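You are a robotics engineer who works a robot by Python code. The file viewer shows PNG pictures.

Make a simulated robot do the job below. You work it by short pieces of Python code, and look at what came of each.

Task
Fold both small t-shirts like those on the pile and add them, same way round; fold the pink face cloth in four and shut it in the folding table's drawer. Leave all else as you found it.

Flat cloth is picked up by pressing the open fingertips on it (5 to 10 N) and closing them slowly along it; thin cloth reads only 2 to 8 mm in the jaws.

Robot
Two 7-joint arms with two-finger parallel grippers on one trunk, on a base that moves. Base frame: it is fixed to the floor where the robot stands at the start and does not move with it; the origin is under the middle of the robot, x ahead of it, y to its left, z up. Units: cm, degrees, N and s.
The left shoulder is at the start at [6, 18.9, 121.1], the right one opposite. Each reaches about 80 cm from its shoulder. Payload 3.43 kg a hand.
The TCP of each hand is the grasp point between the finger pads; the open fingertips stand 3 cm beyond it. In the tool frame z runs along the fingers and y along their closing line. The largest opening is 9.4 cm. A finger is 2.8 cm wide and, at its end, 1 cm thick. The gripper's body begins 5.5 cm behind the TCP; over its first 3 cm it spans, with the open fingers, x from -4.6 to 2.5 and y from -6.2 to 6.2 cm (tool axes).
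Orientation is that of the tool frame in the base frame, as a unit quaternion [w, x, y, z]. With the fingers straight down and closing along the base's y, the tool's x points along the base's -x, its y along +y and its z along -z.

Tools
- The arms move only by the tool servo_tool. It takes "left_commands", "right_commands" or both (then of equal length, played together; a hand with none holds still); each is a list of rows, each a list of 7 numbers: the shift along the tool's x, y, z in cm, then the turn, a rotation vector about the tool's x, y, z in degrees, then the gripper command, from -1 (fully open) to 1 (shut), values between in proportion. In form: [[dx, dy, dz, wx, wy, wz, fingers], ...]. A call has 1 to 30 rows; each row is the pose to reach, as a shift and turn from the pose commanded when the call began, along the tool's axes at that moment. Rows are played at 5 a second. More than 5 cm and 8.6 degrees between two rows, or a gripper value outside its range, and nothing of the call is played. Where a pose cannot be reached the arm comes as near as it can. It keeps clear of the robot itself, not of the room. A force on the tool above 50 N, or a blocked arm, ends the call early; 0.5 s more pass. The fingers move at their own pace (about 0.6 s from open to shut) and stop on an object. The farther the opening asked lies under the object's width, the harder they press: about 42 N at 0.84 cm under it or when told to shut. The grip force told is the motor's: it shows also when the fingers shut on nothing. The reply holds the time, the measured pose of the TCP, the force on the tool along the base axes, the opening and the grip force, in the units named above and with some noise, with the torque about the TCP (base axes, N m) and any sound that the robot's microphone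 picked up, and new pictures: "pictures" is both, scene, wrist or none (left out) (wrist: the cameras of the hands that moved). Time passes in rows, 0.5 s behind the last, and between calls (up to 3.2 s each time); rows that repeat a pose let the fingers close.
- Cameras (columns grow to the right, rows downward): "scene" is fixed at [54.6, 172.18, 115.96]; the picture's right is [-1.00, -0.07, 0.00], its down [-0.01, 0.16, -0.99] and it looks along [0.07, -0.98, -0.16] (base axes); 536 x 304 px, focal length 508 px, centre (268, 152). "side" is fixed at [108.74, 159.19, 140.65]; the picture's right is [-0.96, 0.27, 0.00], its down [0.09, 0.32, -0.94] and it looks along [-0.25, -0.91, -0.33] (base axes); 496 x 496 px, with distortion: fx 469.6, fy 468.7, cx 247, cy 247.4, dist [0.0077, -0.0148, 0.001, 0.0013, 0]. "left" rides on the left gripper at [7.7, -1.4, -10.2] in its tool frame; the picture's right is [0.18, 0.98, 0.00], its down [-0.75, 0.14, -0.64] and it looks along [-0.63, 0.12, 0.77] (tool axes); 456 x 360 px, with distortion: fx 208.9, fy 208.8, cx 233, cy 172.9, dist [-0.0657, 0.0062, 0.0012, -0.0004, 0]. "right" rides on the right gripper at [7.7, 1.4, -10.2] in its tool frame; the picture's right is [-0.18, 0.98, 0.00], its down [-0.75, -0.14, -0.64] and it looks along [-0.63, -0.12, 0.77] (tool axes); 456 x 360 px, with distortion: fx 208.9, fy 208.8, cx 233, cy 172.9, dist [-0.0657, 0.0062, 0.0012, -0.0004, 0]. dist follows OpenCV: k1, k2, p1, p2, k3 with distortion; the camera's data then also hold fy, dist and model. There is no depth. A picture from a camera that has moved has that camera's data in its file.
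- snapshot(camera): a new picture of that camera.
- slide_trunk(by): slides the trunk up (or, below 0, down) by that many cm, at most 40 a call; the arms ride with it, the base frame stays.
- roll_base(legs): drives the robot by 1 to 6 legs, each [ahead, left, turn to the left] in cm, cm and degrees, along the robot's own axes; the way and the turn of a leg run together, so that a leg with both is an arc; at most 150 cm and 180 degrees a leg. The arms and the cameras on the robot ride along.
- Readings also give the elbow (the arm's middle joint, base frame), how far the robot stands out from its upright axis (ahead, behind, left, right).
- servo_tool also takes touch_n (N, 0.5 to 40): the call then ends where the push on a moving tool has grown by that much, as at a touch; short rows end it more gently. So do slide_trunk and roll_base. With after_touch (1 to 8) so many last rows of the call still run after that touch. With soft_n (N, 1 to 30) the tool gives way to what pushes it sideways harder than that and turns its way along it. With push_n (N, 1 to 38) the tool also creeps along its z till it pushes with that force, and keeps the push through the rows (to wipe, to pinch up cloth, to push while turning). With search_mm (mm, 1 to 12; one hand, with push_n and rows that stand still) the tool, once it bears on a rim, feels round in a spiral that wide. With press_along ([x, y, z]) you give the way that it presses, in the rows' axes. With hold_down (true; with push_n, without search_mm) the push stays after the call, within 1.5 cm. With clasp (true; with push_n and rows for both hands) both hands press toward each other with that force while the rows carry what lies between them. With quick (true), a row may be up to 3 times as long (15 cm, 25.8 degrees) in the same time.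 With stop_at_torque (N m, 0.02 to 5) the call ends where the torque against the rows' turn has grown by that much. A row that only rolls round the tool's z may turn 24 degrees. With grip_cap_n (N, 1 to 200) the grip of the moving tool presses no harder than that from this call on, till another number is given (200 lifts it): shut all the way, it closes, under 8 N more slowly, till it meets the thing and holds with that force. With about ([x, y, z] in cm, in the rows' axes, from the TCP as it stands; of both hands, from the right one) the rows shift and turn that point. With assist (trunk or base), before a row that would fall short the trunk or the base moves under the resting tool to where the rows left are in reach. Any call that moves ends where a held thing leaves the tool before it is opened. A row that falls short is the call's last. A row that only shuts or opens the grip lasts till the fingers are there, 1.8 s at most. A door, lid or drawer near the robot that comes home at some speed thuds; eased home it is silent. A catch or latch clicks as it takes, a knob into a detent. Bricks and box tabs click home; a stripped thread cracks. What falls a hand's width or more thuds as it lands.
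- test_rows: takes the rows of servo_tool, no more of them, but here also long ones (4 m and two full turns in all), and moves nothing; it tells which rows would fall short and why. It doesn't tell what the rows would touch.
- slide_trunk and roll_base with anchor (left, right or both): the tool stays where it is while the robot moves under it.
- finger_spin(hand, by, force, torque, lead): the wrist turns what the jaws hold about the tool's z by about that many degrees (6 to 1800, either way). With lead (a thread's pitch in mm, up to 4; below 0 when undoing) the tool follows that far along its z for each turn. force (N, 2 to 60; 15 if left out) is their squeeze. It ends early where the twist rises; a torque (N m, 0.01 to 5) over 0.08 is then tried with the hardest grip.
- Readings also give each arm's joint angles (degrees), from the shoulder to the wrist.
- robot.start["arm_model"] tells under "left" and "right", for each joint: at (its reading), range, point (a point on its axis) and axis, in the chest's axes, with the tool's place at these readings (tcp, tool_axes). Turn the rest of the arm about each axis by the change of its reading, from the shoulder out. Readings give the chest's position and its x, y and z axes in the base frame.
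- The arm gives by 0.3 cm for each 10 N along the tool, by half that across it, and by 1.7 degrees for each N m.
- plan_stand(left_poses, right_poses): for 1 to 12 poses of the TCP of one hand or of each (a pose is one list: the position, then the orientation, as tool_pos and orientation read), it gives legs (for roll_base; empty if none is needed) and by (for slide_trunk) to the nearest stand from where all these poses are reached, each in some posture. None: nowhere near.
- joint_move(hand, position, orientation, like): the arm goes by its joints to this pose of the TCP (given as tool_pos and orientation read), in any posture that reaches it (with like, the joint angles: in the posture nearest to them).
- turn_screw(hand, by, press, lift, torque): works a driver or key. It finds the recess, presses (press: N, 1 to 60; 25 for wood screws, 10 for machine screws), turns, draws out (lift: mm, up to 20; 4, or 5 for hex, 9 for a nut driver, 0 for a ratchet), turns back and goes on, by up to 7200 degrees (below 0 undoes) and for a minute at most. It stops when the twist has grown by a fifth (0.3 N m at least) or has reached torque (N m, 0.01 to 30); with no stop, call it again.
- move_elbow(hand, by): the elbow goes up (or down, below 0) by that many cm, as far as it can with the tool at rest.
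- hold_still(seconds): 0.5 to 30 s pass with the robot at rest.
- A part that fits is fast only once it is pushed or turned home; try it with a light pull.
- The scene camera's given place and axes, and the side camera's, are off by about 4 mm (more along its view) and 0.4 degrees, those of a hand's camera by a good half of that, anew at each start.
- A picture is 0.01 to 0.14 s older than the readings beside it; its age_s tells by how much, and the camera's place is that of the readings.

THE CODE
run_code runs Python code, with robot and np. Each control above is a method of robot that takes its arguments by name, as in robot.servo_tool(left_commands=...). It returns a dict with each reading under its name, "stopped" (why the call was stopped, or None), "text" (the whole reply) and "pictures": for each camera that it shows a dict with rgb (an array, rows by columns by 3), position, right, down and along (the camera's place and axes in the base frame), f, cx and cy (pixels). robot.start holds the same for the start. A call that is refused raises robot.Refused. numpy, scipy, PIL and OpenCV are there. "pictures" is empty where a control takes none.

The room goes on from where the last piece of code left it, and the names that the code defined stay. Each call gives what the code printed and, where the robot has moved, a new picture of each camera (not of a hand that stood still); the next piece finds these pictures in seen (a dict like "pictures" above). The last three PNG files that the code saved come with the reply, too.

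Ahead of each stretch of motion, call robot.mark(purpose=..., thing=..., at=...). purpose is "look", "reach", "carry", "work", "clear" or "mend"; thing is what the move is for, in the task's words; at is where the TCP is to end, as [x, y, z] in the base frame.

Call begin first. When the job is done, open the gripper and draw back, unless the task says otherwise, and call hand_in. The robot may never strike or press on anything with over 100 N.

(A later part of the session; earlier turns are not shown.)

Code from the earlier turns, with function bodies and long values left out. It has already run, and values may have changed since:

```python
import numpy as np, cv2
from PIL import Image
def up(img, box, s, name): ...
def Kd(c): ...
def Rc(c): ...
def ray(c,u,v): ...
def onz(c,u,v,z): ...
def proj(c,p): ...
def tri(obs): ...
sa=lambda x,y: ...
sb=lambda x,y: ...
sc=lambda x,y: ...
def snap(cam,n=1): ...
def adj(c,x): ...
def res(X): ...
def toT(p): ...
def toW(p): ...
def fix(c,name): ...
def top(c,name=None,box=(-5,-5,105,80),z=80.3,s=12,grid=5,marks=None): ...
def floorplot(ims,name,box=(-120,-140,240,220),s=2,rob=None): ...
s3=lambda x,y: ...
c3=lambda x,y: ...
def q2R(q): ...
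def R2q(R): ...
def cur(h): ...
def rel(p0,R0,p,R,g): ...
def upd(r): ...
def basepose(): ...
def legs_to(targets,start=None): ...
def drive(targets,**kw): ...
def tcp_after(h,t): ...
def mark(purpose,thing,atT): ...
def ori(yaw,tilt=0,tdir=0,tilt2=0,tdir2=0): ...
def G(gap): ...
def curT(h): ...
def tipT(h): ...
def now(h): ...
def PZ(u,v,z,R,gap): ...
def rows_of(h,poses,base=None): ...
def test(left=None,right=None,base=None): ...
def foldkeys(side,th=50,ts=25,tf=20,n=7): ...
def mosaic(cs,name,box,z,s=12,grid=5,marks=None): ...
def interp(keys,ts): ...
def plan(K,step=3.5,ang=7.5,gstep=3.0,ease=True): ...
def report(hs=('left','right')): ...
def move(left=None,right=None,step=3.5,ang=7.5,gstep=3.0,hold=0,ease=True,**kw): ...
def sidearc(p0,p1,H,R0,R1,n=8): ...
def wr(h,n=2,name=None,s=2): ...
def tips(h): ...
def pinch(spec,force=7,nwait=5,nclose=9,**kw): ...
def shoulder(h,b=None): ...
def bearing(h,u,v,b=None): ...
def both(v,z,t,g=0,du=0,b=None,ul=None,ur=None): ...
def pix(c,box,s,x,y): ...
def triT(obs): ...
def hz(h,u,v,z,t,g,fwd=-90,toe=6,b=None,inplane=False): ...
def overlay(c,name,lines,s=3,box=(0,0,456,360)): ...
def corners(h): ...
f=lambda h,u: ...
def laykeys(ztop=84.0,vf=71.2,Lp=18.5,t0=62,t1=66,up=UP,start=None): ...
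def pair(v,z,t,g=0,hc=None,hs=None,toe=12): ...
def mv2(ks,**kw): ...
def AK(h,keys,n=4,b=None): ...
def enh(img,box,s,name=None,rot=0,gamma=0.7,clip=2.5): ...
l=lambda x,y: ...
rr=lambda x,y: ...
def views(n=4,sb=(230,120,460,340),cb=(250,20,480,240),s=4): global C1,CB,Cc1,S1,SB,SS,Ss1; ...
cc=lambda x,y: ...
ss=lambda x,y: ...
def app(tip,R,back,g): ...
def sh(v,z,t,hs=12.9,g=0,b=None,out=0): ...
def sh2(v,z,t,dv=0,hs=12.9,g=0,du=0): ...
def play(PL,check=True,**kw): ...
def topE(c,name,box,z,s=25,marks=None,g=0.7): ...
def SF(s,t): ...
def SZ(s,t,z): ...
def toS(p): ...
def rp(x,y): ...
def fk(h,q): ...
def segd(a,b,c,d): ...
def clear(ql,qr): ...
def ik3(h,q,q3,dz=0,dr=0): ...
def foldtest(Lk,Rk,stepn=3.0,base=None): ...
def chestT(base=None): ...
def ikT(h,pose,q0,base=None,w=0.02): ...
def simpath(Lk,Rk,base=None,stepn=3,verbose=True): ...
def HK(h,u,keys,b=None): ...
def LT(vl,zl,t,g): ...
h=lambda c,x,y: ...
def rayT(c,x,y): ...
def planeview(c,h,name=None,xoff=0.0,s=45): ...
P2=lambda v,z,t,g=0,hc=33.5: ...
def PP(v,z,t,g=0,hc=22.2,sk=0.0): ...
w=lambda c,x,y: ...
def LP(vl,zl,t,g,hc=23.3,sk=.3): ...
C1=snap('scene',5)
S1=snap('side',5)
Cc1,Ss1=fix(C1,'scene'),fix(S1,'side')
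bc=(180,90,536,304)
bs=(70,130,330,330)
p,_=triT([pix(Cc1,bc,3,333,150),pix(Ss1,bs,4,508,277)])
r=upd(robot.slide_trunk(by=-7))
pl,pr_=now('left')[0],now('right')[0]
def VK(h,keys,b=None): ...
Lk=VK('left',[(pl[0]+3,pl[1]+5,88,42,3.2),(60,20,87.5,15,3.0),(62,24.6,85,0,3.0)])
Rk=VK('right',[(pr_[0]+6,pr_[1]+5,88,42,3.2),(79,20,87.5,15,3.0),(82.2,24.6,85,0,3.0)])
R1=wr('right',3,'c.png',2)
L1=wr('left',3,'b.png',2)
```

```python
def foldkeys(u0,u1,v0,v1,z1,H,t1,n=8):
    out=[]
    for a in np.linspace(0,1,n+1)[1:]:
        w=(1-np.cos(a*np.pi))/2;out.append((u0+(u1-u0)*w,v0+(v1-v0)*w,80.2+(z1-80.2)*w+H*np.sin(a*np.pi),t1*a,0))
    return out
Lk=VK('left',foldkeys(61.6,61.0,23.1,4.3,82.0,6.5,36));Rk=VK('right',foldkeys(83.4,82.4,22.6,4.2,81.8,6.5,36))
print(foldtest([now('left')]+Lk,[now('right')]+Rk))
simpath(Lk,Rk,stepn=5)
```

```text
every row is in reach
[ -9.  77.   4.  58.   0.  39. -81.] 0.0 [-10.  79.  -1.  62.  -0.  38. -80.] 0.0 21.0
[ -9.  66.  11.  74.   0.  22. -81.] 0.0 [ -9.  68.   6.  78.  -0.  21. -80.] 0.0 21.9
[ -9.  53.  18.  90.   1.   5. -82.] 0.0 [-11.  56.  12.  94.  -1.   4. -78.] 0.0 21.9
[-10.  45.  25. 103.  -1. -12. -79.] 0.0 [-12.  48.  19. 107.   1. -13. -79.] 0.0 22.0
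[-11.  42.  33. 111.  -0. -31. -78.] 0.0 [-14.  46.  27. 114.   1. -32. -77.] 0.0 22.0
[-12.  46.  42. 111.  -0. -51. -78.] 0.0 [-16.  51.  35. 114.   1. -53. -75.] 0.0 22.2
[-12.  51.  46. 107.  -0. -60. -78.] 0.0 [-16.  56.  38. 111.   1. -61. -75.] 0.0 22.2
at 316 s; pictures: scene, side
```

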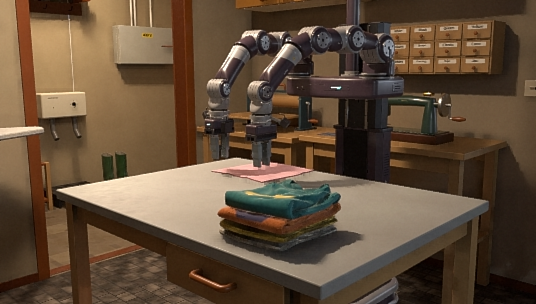

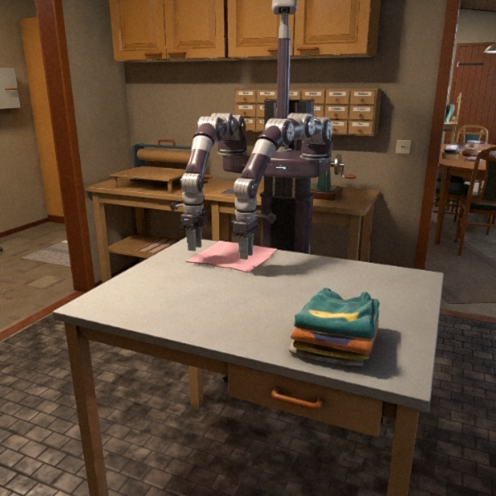

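```python
move(left=[PZ(61.6,24.3,82.5,ori(0),2.9),PZ(61.6,24.3,80.9,ori(0),2.9)],right=[PZ(83.3,23.9,82.5,ori(180),2.9),PZ(83.4,23.8,80.7,ori(180),2.9)],step=2.5)
pinch({'left':([61.6,24.3,80.6],270,1),'right':([83.4,23.8,80.4],270,1)},force=7,nwait=4,nclose=7)
R1=wr('right',3,'c.png',2);L1=wr('left',3,'b.png',2)
```

```text
["left joints allow a turn about the tool's z of: [90.0, -250.0]", "right joints allow a turn about the tool's z of: [250.0, -90.0]", 'stops so far: 2']
  left tip [61.55 24.25 80.83] dir [-0. -0. -1.] gap 2.94 grip 0.0 F [0.3 0.1 0. ] q [-8, 86, 0, 48, 0, 46, -82]
  right tip [83.48 23.7  80.67] dir [-0. -0. -1.] gap 2.91 grip 0.0 F [-0.2 -0.   0. ] q [-9, 86, -2, 53, 0, 43, -81]
["left joints allow a turn about the tool's z of: [90.0, -250.0]", "right joints allow a turn about the tool's z of: [250.0, -90.0]", 'stops so far: 2']
  left tip [61.68 23.35 80.42] dir [-0.    0.01 -1.  ] gap 0.0 grip 32.1 F [0.5 2.3 6.9] q [-9, 84, 2, 52, 0, 42, -81]
  right tip [83.34 22.81 80.06] dir [-0.  0. -1.] gap 0.86 grip 17.2 F [-0.9  2.4  7.7] q [-9, 85, -1, 56, 0, 40, -81]
at 320 s; pictures: scene, right, left, side, c.png, b.png
```

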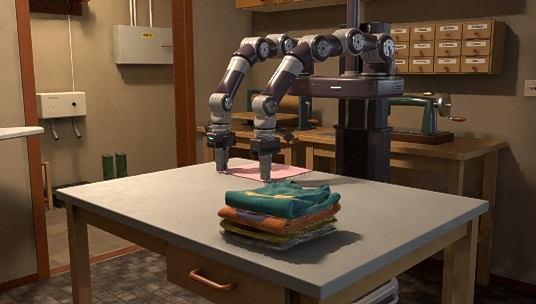

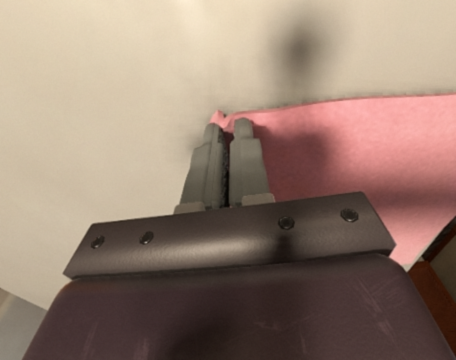

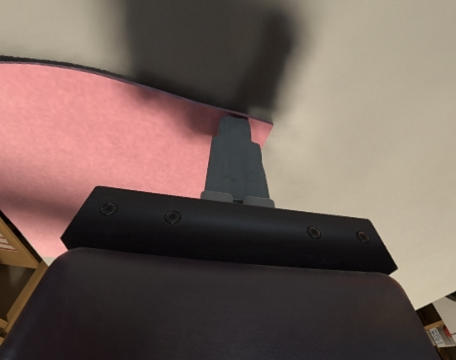

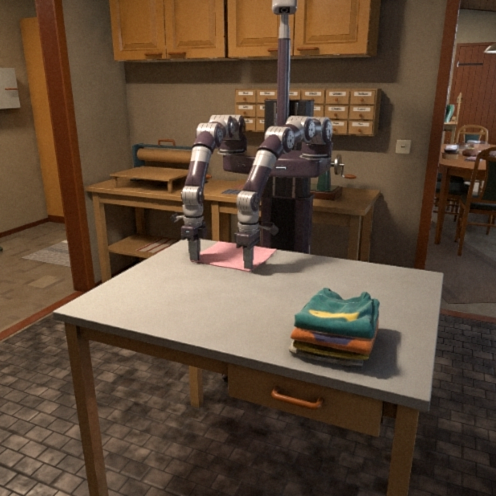

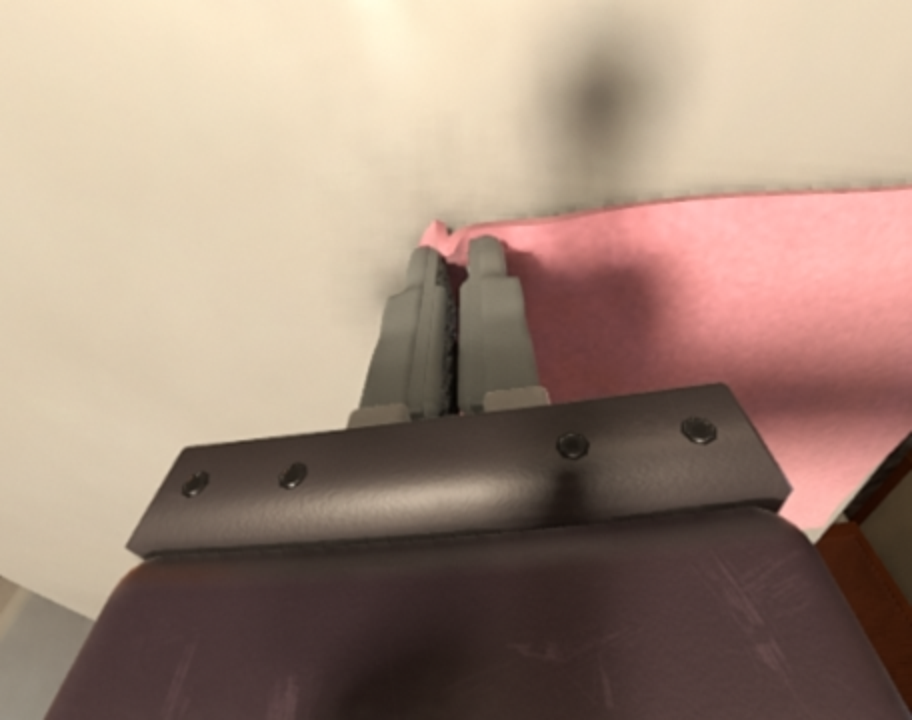

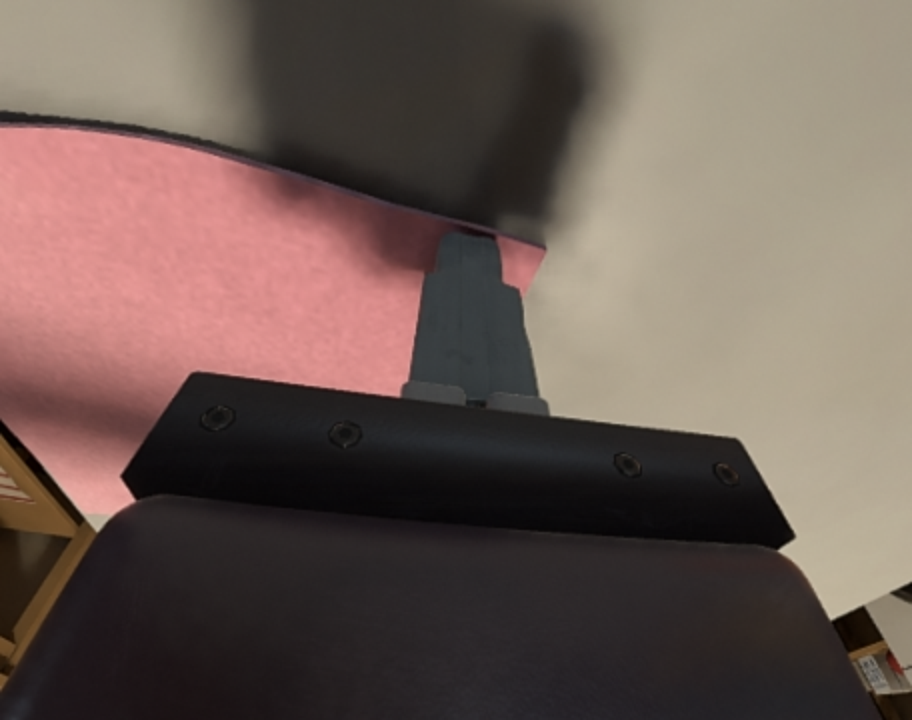

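```python
print(np.round(toT(onz(L1,545/2,247/2,80.45)),1))
mark('mend','pink face cloth, left corner slipped',[61.6,23.2,83.5])
move(left=[PZ(61.6,23.3,81.2,ori(0),1.0),PZ(61.6,23.2,81.3,ori(0),4.3),PZ(61.6,23.2,80.8,ori(0),4.3)],gstep=1.8)
pinch({'left':([61.6,23.2,80.55],270,1)},force=8.5,nwait=4,nclose=10)
L1=wr('left',3,'b.png',2);report()
```

```text
[59.9 26.  80.4]
["left joints allow a turn about the tool's z of: [90.0, -250.0]", 'stops so far: 2']
  left tip [61.54 22.89 80.51] dir [ 0. -0. -1.] gap 4.29 grip 0.1 F [ 0.3 -0.   1.5] q [-9, 83, 3, 53, 0, 42, -82]
["left joints allow a turn about the tool's z of: [90.0, -250.0]", 'stops so far: 2']
  left tip [61.62 21.48 80.43] dir [ 0.01  0.   -1.  ] gap 0.42 grip 42.6 F [1.3 2.4 7.4] q [-9, 79, 6, 58, 1, 37, -82]
  left tip [61.62 21.48 80.43] dir [ 0.01  0.   -1.  ] gap 0.42 grip 42.6 F [1.3 2.4 7.4] q [-9, 79, 6, 58, 1, 37, -82]
  right tip [83.33 22.7  80.05] dir [-0.  0. -1.] gap 0.86 grip 17.7 F [-0.7  1.2  6.7] q [-9, 85, -1, 56, 0, 40, -81]
at 325 s; pictures: scene, left, side, b.png
```

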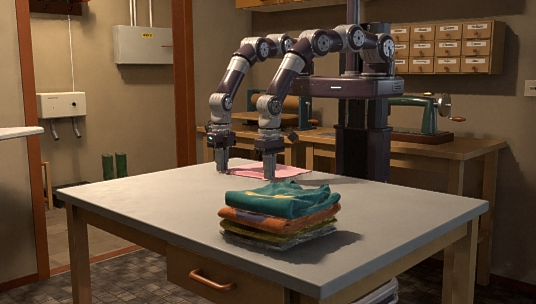

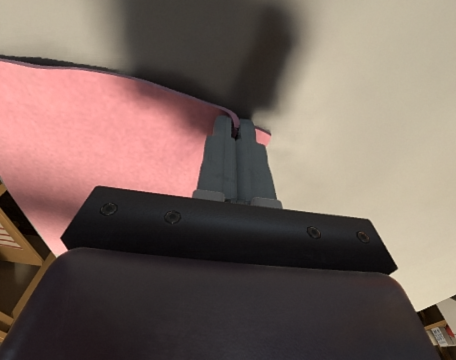

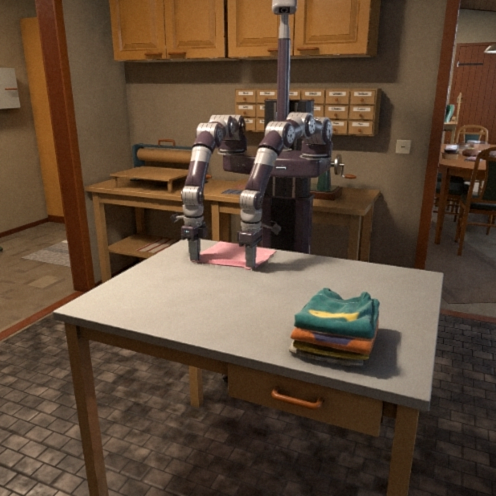

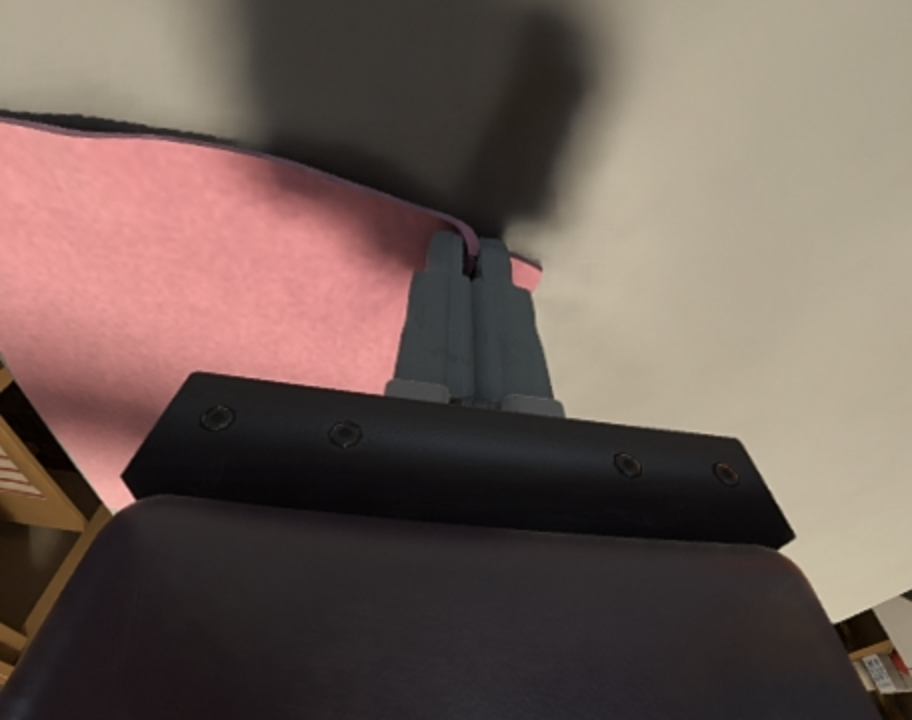

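```python
mark('work','pink face cloth, first fold',[82.4,4.2,84.5])
Lk=VK('left',foldkeys(61.6,61.0,21.4,5.6,82.1,6.0,36));Rk=VK('right',foldkeys(83.3,82.4,22.7,4.2,81.9,6.5,36))
move(left=Lk,right=Rk,step=2.0)
R1=wr('right',3);L1=wr('left',3)
views(sb=(170,200,300,290),cb=(190,130,340,200),s=7)
Image.fromarray(np.hstack([cv2.resize(L1['rgb'],None,fx=1.5,fy=1.5),cv2.resize(R1['rgb'],None,fx=1.5,fy=1.5)])).save('c.png')
mosaic([L1,R1],'a.png',(54,-5,90,22),80.8,s=18,grid=2)
```

```text
["left joints allow a turn about the tool's z of: [90.0, -250.0]", "right joints allow a turn about the tool's z of: [240.0, -90.0]", 'stops so far: 2']
  left tip [60.94  5.34 81.76] dir [ 0.12  0.56 -0.82] gap 0.38 grip 42.4 F [-0.2  0.5  1. ] q [-12, 48, 48, 104, 0, -55, -78]
  right tip [82.48  4.11 81.63] dir [-0.15  0.56 -0.81] gap 0.26 grip 41.8 F [-0.6 -0.4  1.4] q [-16, 55, 38, 112, 0, -61, -75]
at 328 s; pictures: scene, right, left, side, b.png, c.png, a.png
```

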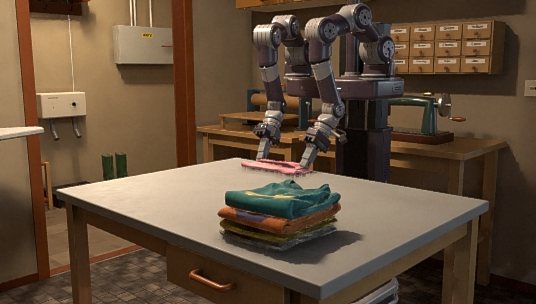

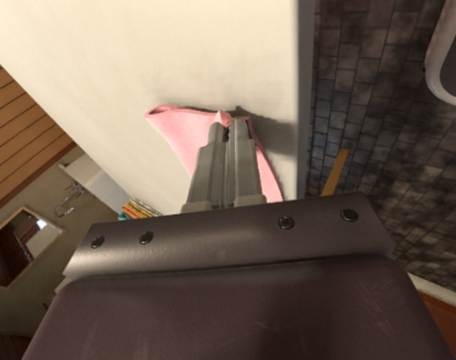

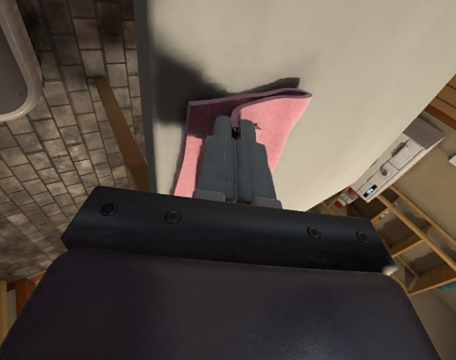

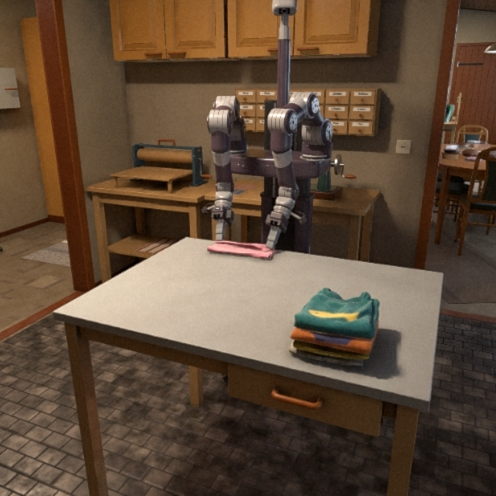

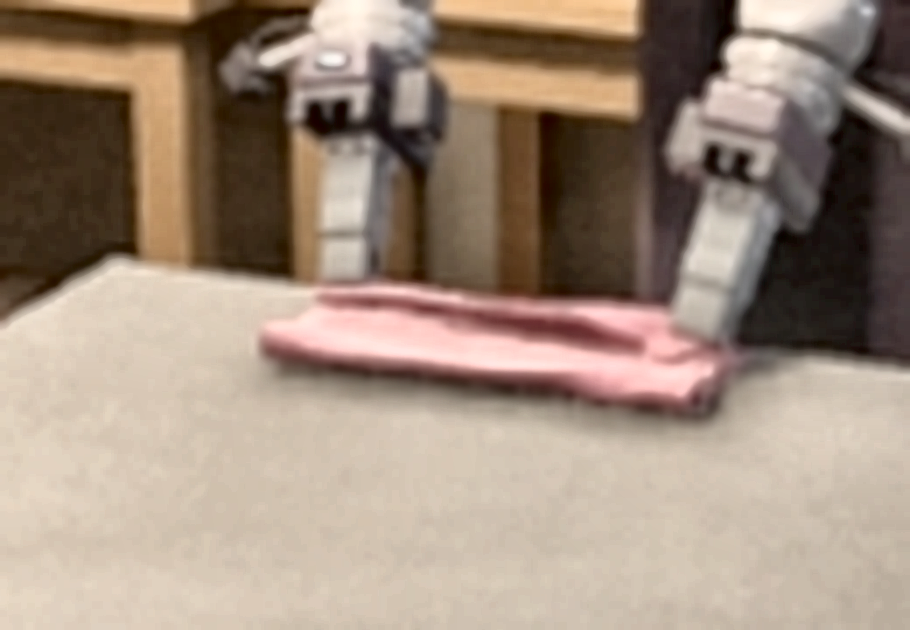

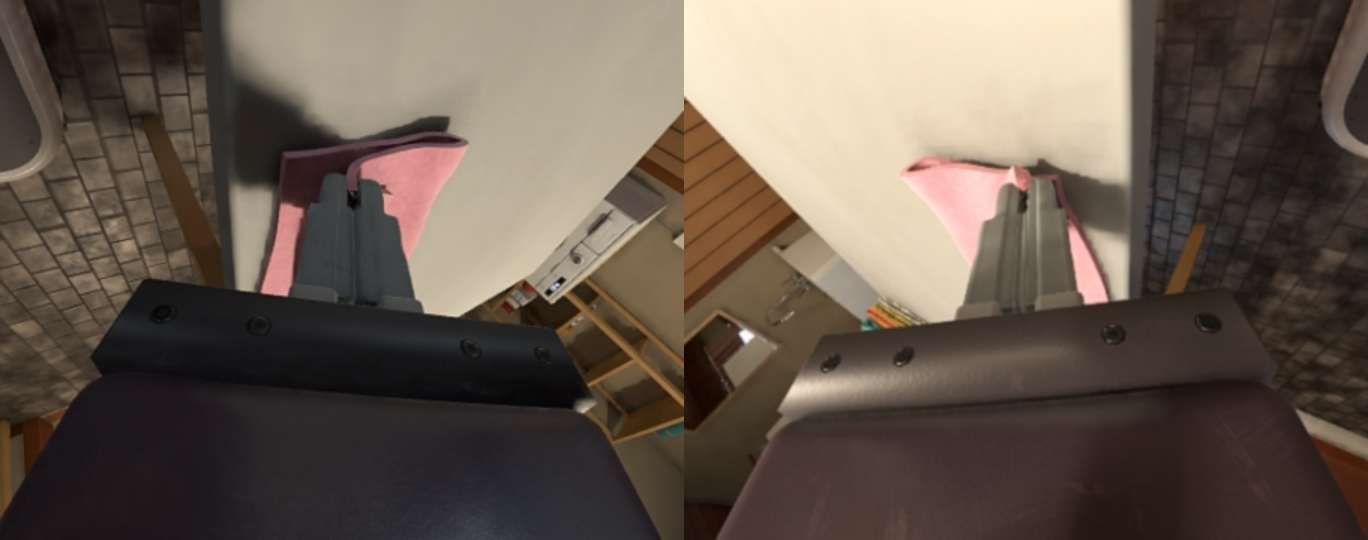

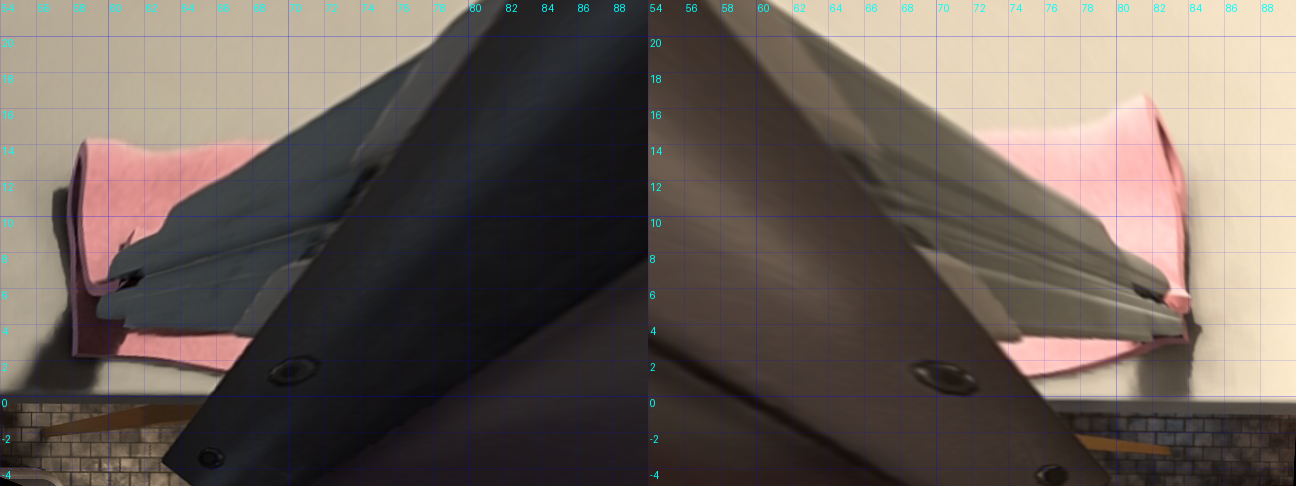

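```python
move(left=VK('left',[(60.8,6.2,82.0,36,0)]),right=VK('right',[(82.2,4.8,81.8,36,0)]),step=1.5)
mark('clear','pink face cloth',[84,-2,88])
def rel_(u,v,z): return [(u,v+1.3,z+1.3,30,3.4),(u,v+2.0,z+0.8,13,3.6),(u,v+1.2,z+0.15,6,3.6),(u,v-2.5,z,6,3.6),(u,v-5.0,z+0.1,6,3.6),(u,v-5.8,z+4,8,3.8)]
Lk=VK('left',rel_(61.0,6.2,81.7));Rk=VK('right',rel_(82.0,4.8,81.5))
move(left=Lk,right=Rk,step=2.4,gstep=2)
R1=wr('right',3);L1=wr('left',3)
views(sb=(170,200,300,290),cb=(190,130,340,200),s=7)
Image.fromarray(np.hstack([cv2.resize(L1['rgb'],None,fx=1.5,fy=1.5),cv2.resize(R1['rgb'],None,fx=1.5,fy=1.5)])).save('c.png')
mosaic([L1,R1],'a.png',(54,-5,90,22),80.8,s=18,grid=2)
```

```text
["left joints allow a turn about the tool's z of: [90.0, -250.0]", "right joints allow a turn about the tool's z of: [240.0, -90.0]", 'stops so far: 2']
  left tip [60.79  6.28 82.  ] dir [ 0.13  0.57 -0.81] gap 0.38 grip 42.2 F [-0.2  0.7  1. ] q [-11, 48, 47, 103, -1, -55, -79]
  right tip [82.23  4.76 81.83] dir [-0.16  0.57 -0.81] gap 0.26 grip 41.6 F [-0.5 -0.3  0. ] q [-16, 55, 38, 111, 0, -60, -75]
["left joints allow a turn about the tool's z of: [90.0, -360.0]", "right joints allow a turn about the tool's z of: [240.0, -100.0]", 'stops so far: 2']
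  left tip [61.08  0.32 85.62] dir [ 0.03  0.14 -0.99] gap 3.81 grip 0.0 F [0.3 0.5 0.3] q [-14, 37, 37, 112, 1, -14, -77]
  right tip [81.97 -0.98 85.47] dir [-0.04  0.13 -0.99] gap 3.74 grip 0.0 F [-0.1 -0.2 -0.2] q [-19, 42, 28, 119, 1, -17, -72]
at 331 s; pictures: scene, right, left, side, b.png, c.png, a.png
```

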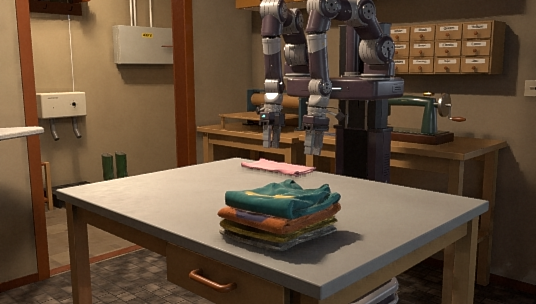

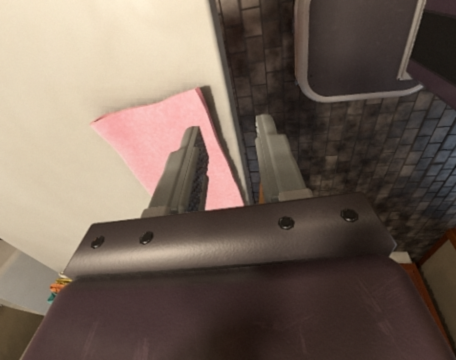

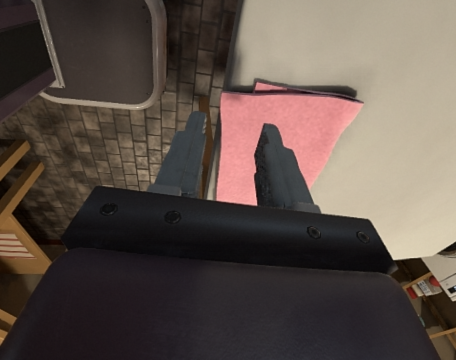

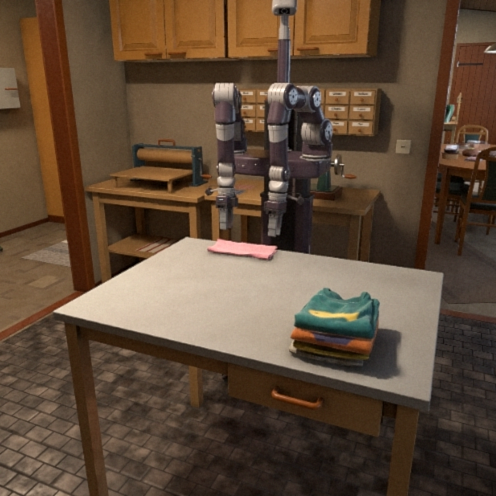

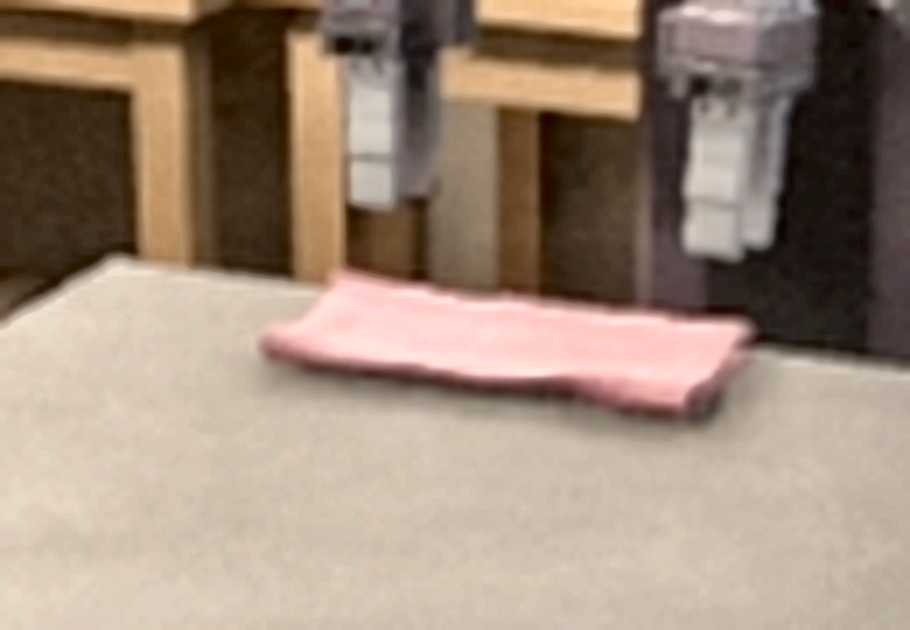

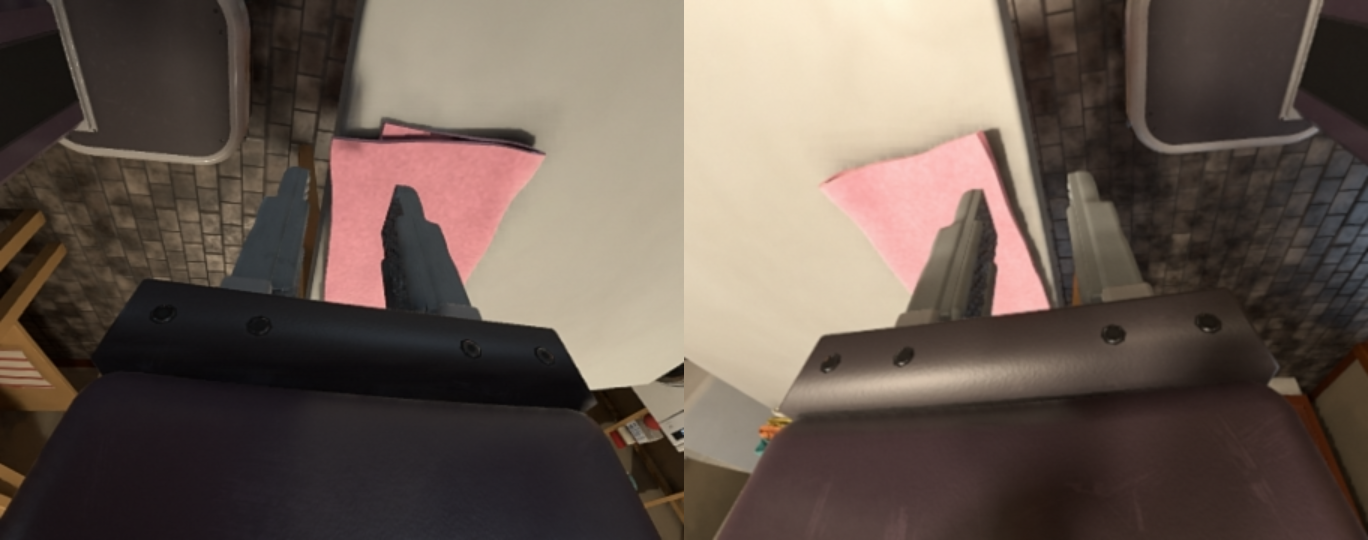

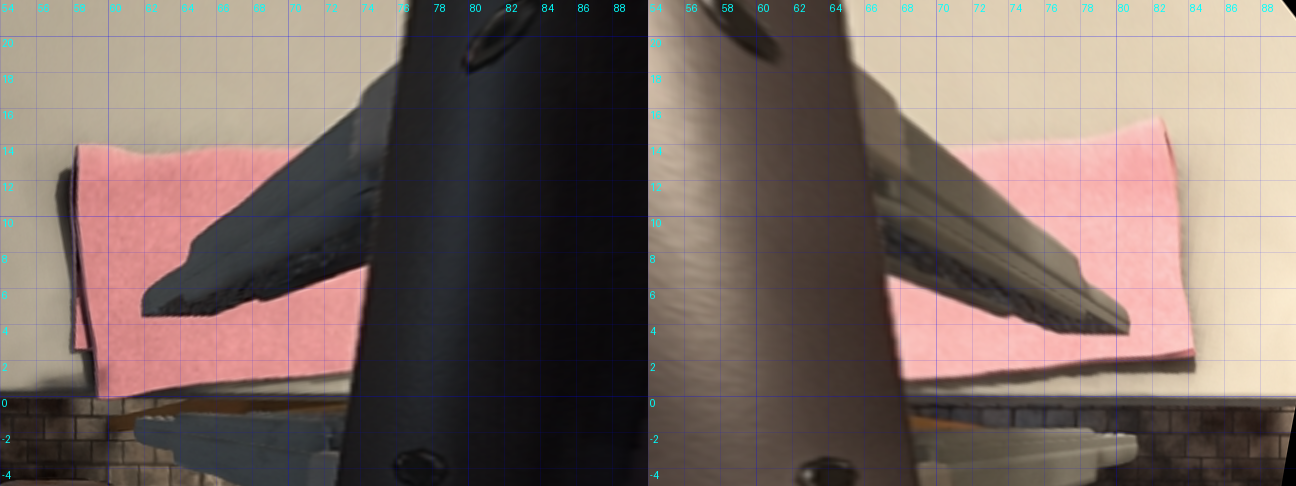

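```python
Lk=AK('left',[(64,2,86.5,15,7,4.0),(74,6.5,86.5,60,3,4.4),(80,8.2,84,92,0,4.4)],n=2)+[PZ(80.5,8.3,81.5,ori(95.5),4.4)]
Rk=AK('right',[(85,-1.5,87,180,8,3.8),(93,-2,90,178,9,3.8),(98,-2.5,92,175,10,3.8)],n=2);Rk+=[Rk[-1]]
p0=np.array([78.5,8.1,80.6]);p1=np.array([64.0,7.4,82.6])
Fk=sidearc(p0,p1,5.5,ori(95.5),ori(92,36,2))
simpath(Lk+[(p0,ori(95.5),0)]+Fk,Rk+[Rk[-1]]*9,stepn=5)
print(foldtest([now('left')]+Lk+[(p0,ori(95.5),0)]+Fk,[now('right')]+Rk+[Rk[-1]]*9))
```

```text
[-15.  37.  36. 111.   1. -12. -72.] 0.0 [-18.  42.  28. 119.   1. -17. -73.] 0.0 21.2
[-17.  37.  34. 109.   0.  -8. -62.] 0.0 [-15.  40.  28. 121.   1. -17. -75.] 0.0 21.4
[-19.  38.  32. 107.   0.  -5. -53.] 0.0 [-12.  39.  28. 123.   0. -18. -78.] 0.0 21.4
[-21.  39.  31. 105.   4.  -1. -48.] 0.0 [-10.  38.  28. 124.   0. -18. -80.] 0.0 21.3
[-23.  40.  31. 102.  -1.   2. -33.] 0.0 [ -7.  37.  28. 125.   0. -18. -82.] 0.0 21.2
[-25.  42.  29.  99.   0.   5. -26.] 0.0 [ -5.  36.  28. 126.   0. -18. -84.] 0.0 21.1
[-27.  44.  27.  96.  -1.   9. -16.] 0.0 [ -2.  35.  28. 127.   0. -18. -87.] 0.0 21.0
[-28.  46.  26.  93.  -0.  12.  -7.] 0.0 [  1.  34.  28. 128.   0. -18. -89.] 0.0 21.0
[-30.  48.  24.  90.   0.  15.   1.] 0.0 [  3.  33.  27. 129.   0. -18. -92.] 0.0 21.0
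[-31.  51.  23.  87.  -0.  18.   9.] 0.0 [  6.  32.  27. 130.   0. -18. -93.] 0.0 21.0
[-32.  53.  21.  83.   0.  20.  18.] 0.0 [  8.  31.  27. 130.   0. -18. -95.] 0.0 21.0
[-34.  56.  20.  80.  -0.  23.  26.] 0.0 [ 10.  30.  27. 131.   0. -17. -97.] 0.0 21.0
[-35.  59.  18.  76.   0.  26.  34.] 0.0 [ 13.  29.  26. 131.   0. -17. -98.] 0.0 21.1
[-36.  65.  17.  71.   0.  26.  41.] 0.0 [ 14.  29.  26. 131.   0. -16. -99.] 0.0 20.8
[-34.  65.  18.  73.   0.  24.  40.] 0.0 [ 14.  29.  26. 131.   0. -16. -99.] 0.0 21.9
[-31.  59.  22.  77.  10.  20.  27.] 0.0 [ 14.  29.  26. 131.   0. -16. -99.] 0.0 23.5
[-25.  45.  37.  78.  33.  19.  -2.] 0.0 [ 14.  29.  26. 131.   0. -16. -99.] 0.0 26.4
[-15.  33.  52.  74.  50.  23. -28.] 0.0 [ 14.  29.  26. 131.   0. -16. -99.] 0.0 30.1
[ -5.  30.  62.  68.  59.  30. -46.] 0.0 [ 14.  29.  26. 131.   0. -16. -99.] 0.0 34.3
[  3.  36.  65.  61.  63.  37. -59.] 0.0 [ 14.  29.  26. 131.   0. -16. -99.] 0.0 37.5
[  6.  41.  65.  57.  65.  40. -63.] 0.0 [ 14.  29.  26. 131.   0. -16. -99.] 0.0 37.8
every row is in reach
at 331 s; pictures: scene, side
```

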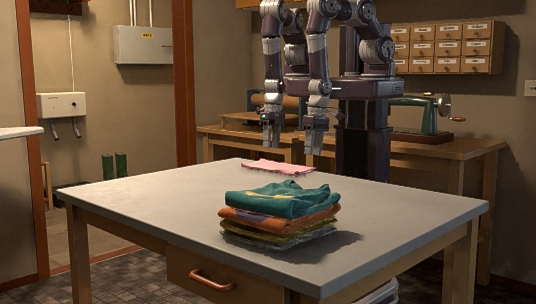

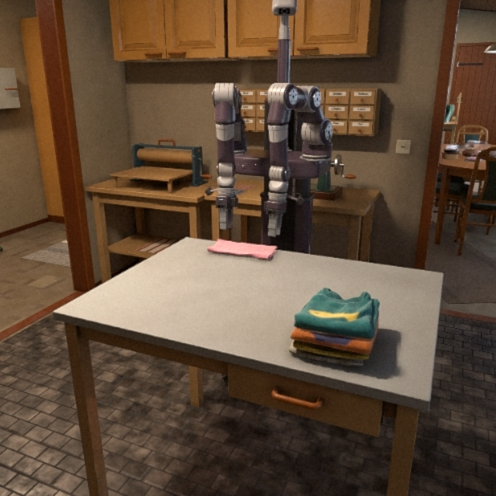

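```python
mark('reach','pink face cloth, right end',[80.5,8.3,84])
move(left=Lk,right=Rk,step=3.5)
pinch({'left':([80.5,8.3,81.1],185.5,1)},force=8.5,nwait=4,nclose=10)
R1=wr('right',3,'c.png',2);L1=wr('left',3,'b.png',2)
```

```text
["left joints allow a turn about the tool's z of: [210.0, -130.0]", "right joints allow a turn about the tool's z of: [270.0, -70.0]", 'stops so far: 2']
  left tip [80.53  8.33 81.62] dir [-0.  0. -1.] gap 4.42 grip 0.0 F [0.2 0.1 0.1] q [-36, 64, 19, 70, 0, 27, 41]
  right tip [97.98 -2.48 91.92] dir [ 0.04  0.17 -0.99] gap 3.74 grip 0.1 F [-0.2 -0.3  0.1] q [14, 30, 24, 133, 0, -17, -99]
["left joints allow a turn about the tool's z of: [210.0, -130.0]", 'stops so far: 2']
  left tip [78.64  8.22 80.65] dir [-0.  0. -1.] gap 0.9 grip 27.4 F [3.  0.3 7.9] q [-34, 63, 21, 72, 0, 24, 39]
at 339 s; pictures: scene, right, left, side, c.png, b.png
```

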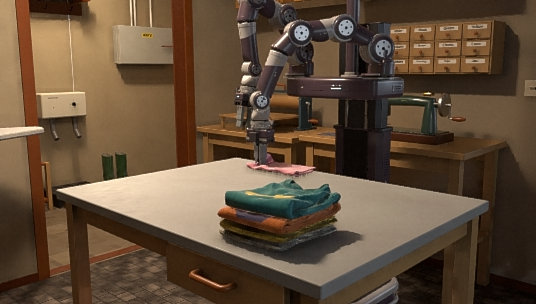

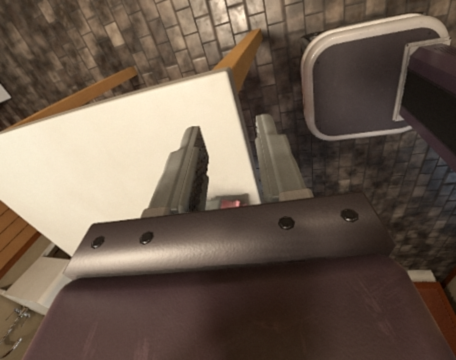

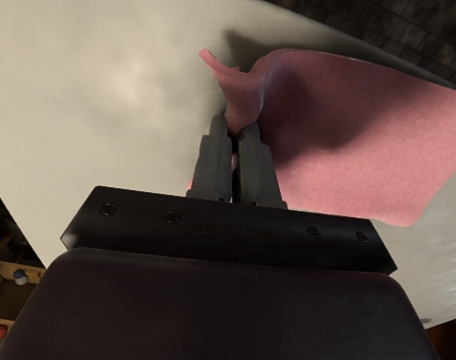

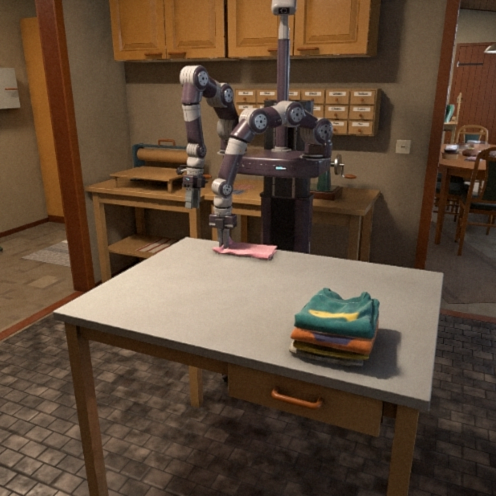

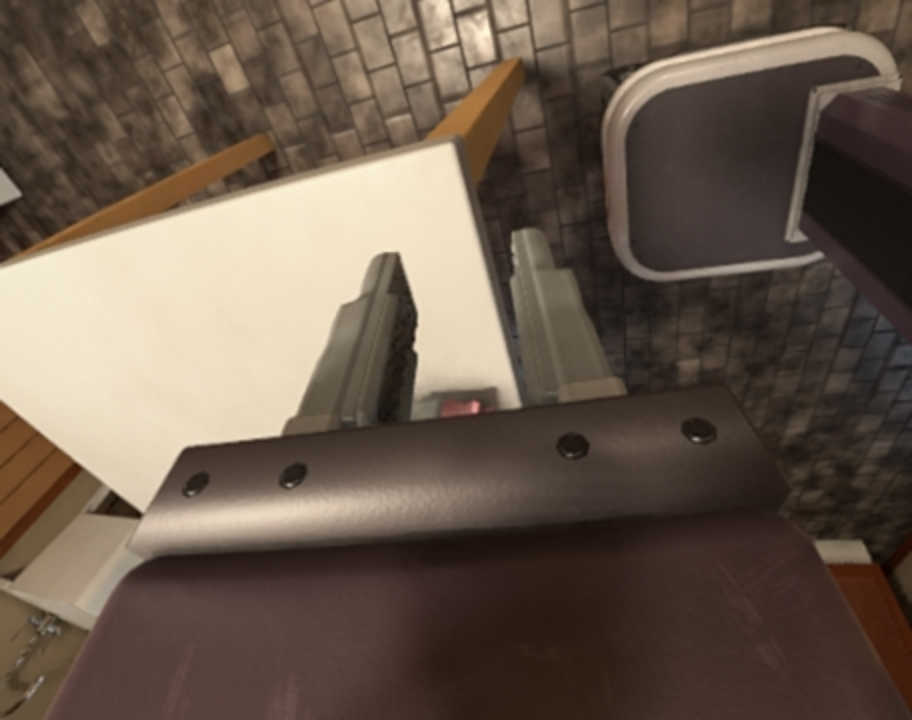

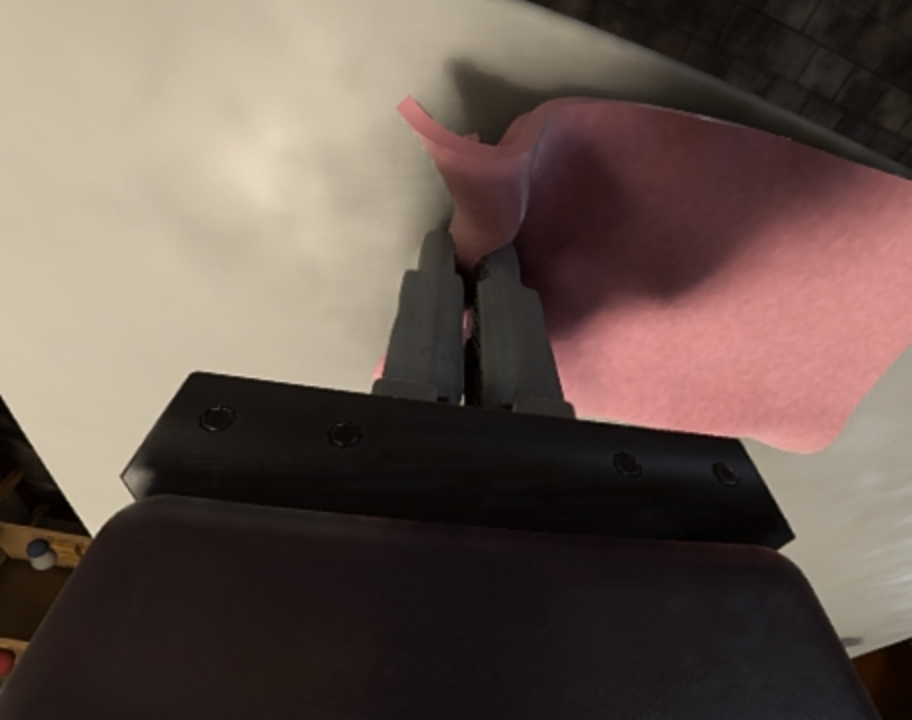

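```python
p0=now('left')[0];p1=np.array([63.9,7.5,82.7])
Fk=sidearc(p0,p1,5.2,ori(95.5),ori(92,38,2))
mark('work','pink face cloth, second fold',p1)
move(left=Fk[:4],step=2.0)
L1=wr('left',3,'c.png',2)
views(sb=(170,200,300,290),cb=(210,130,340,200),s=7)
```

```text
["left joints allow a turn about the tool's z of: [160.0, -230.0]", 'stops so far: 2']
  left tip [71.12  7.74 86.59] dir [ 0.33  0.01 -0.94] gap 0.83 grip 25.8 F [-0.4  0.3  0.1] q [-15, 35, 50, 76, 55, 23, -33]
at 341 s; pictures: scene, left, side, c.png, a.png, b.png
```

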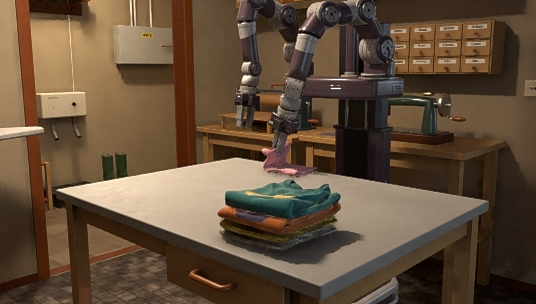

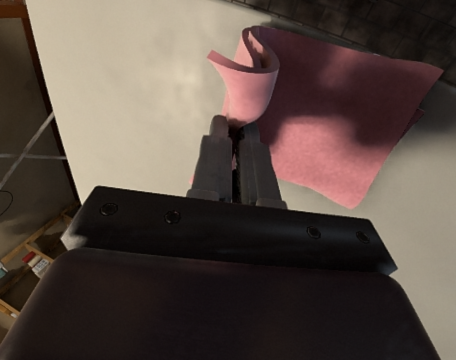

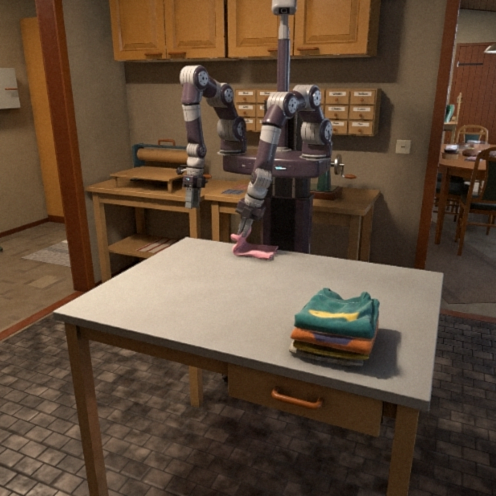

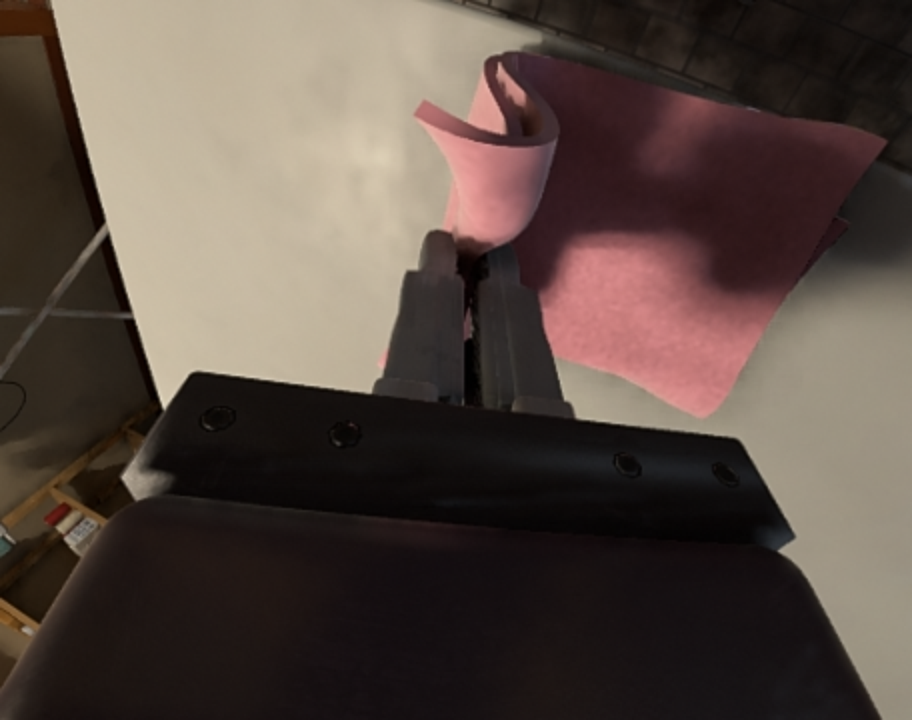

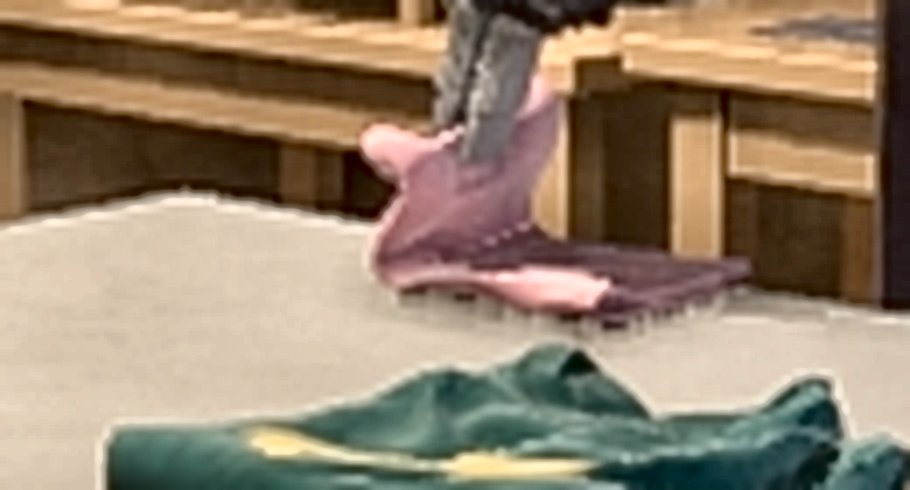

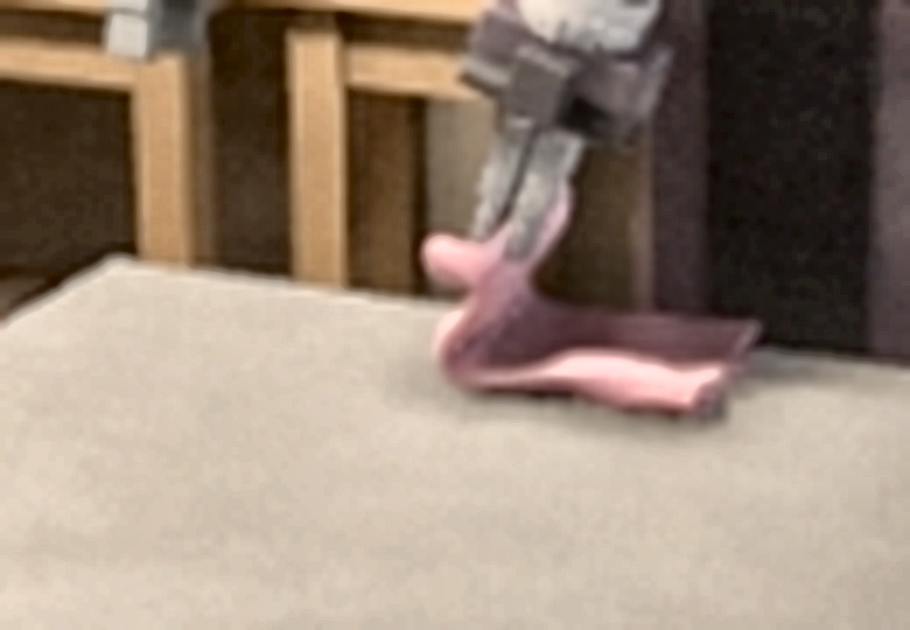

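```python
move(left=Fk[4:],step=2.0)
L1=wr('left',3,'c.png',2)
views(sb=(200,210,300,280),cb=(240,140,340,195),s=9)
print(np.round(toT(L1['position']),1))
```

```text
["left joints allow a turn about the tool's z of: [120.0, -250.0]", 'stops so far: 2']
  left tip [63.9   7.48 82.6 ] dir [ 0.61  0.03 -0.79] gap 0.83 grip 25.6 F [-1.2  0.1  1.7] q [7, 43, 63, 58, 67, 42, -66]
[57.2 -0.4 93.9]
at 343 s; pictures: scene, left, side, c.png, a.png, b.png
```

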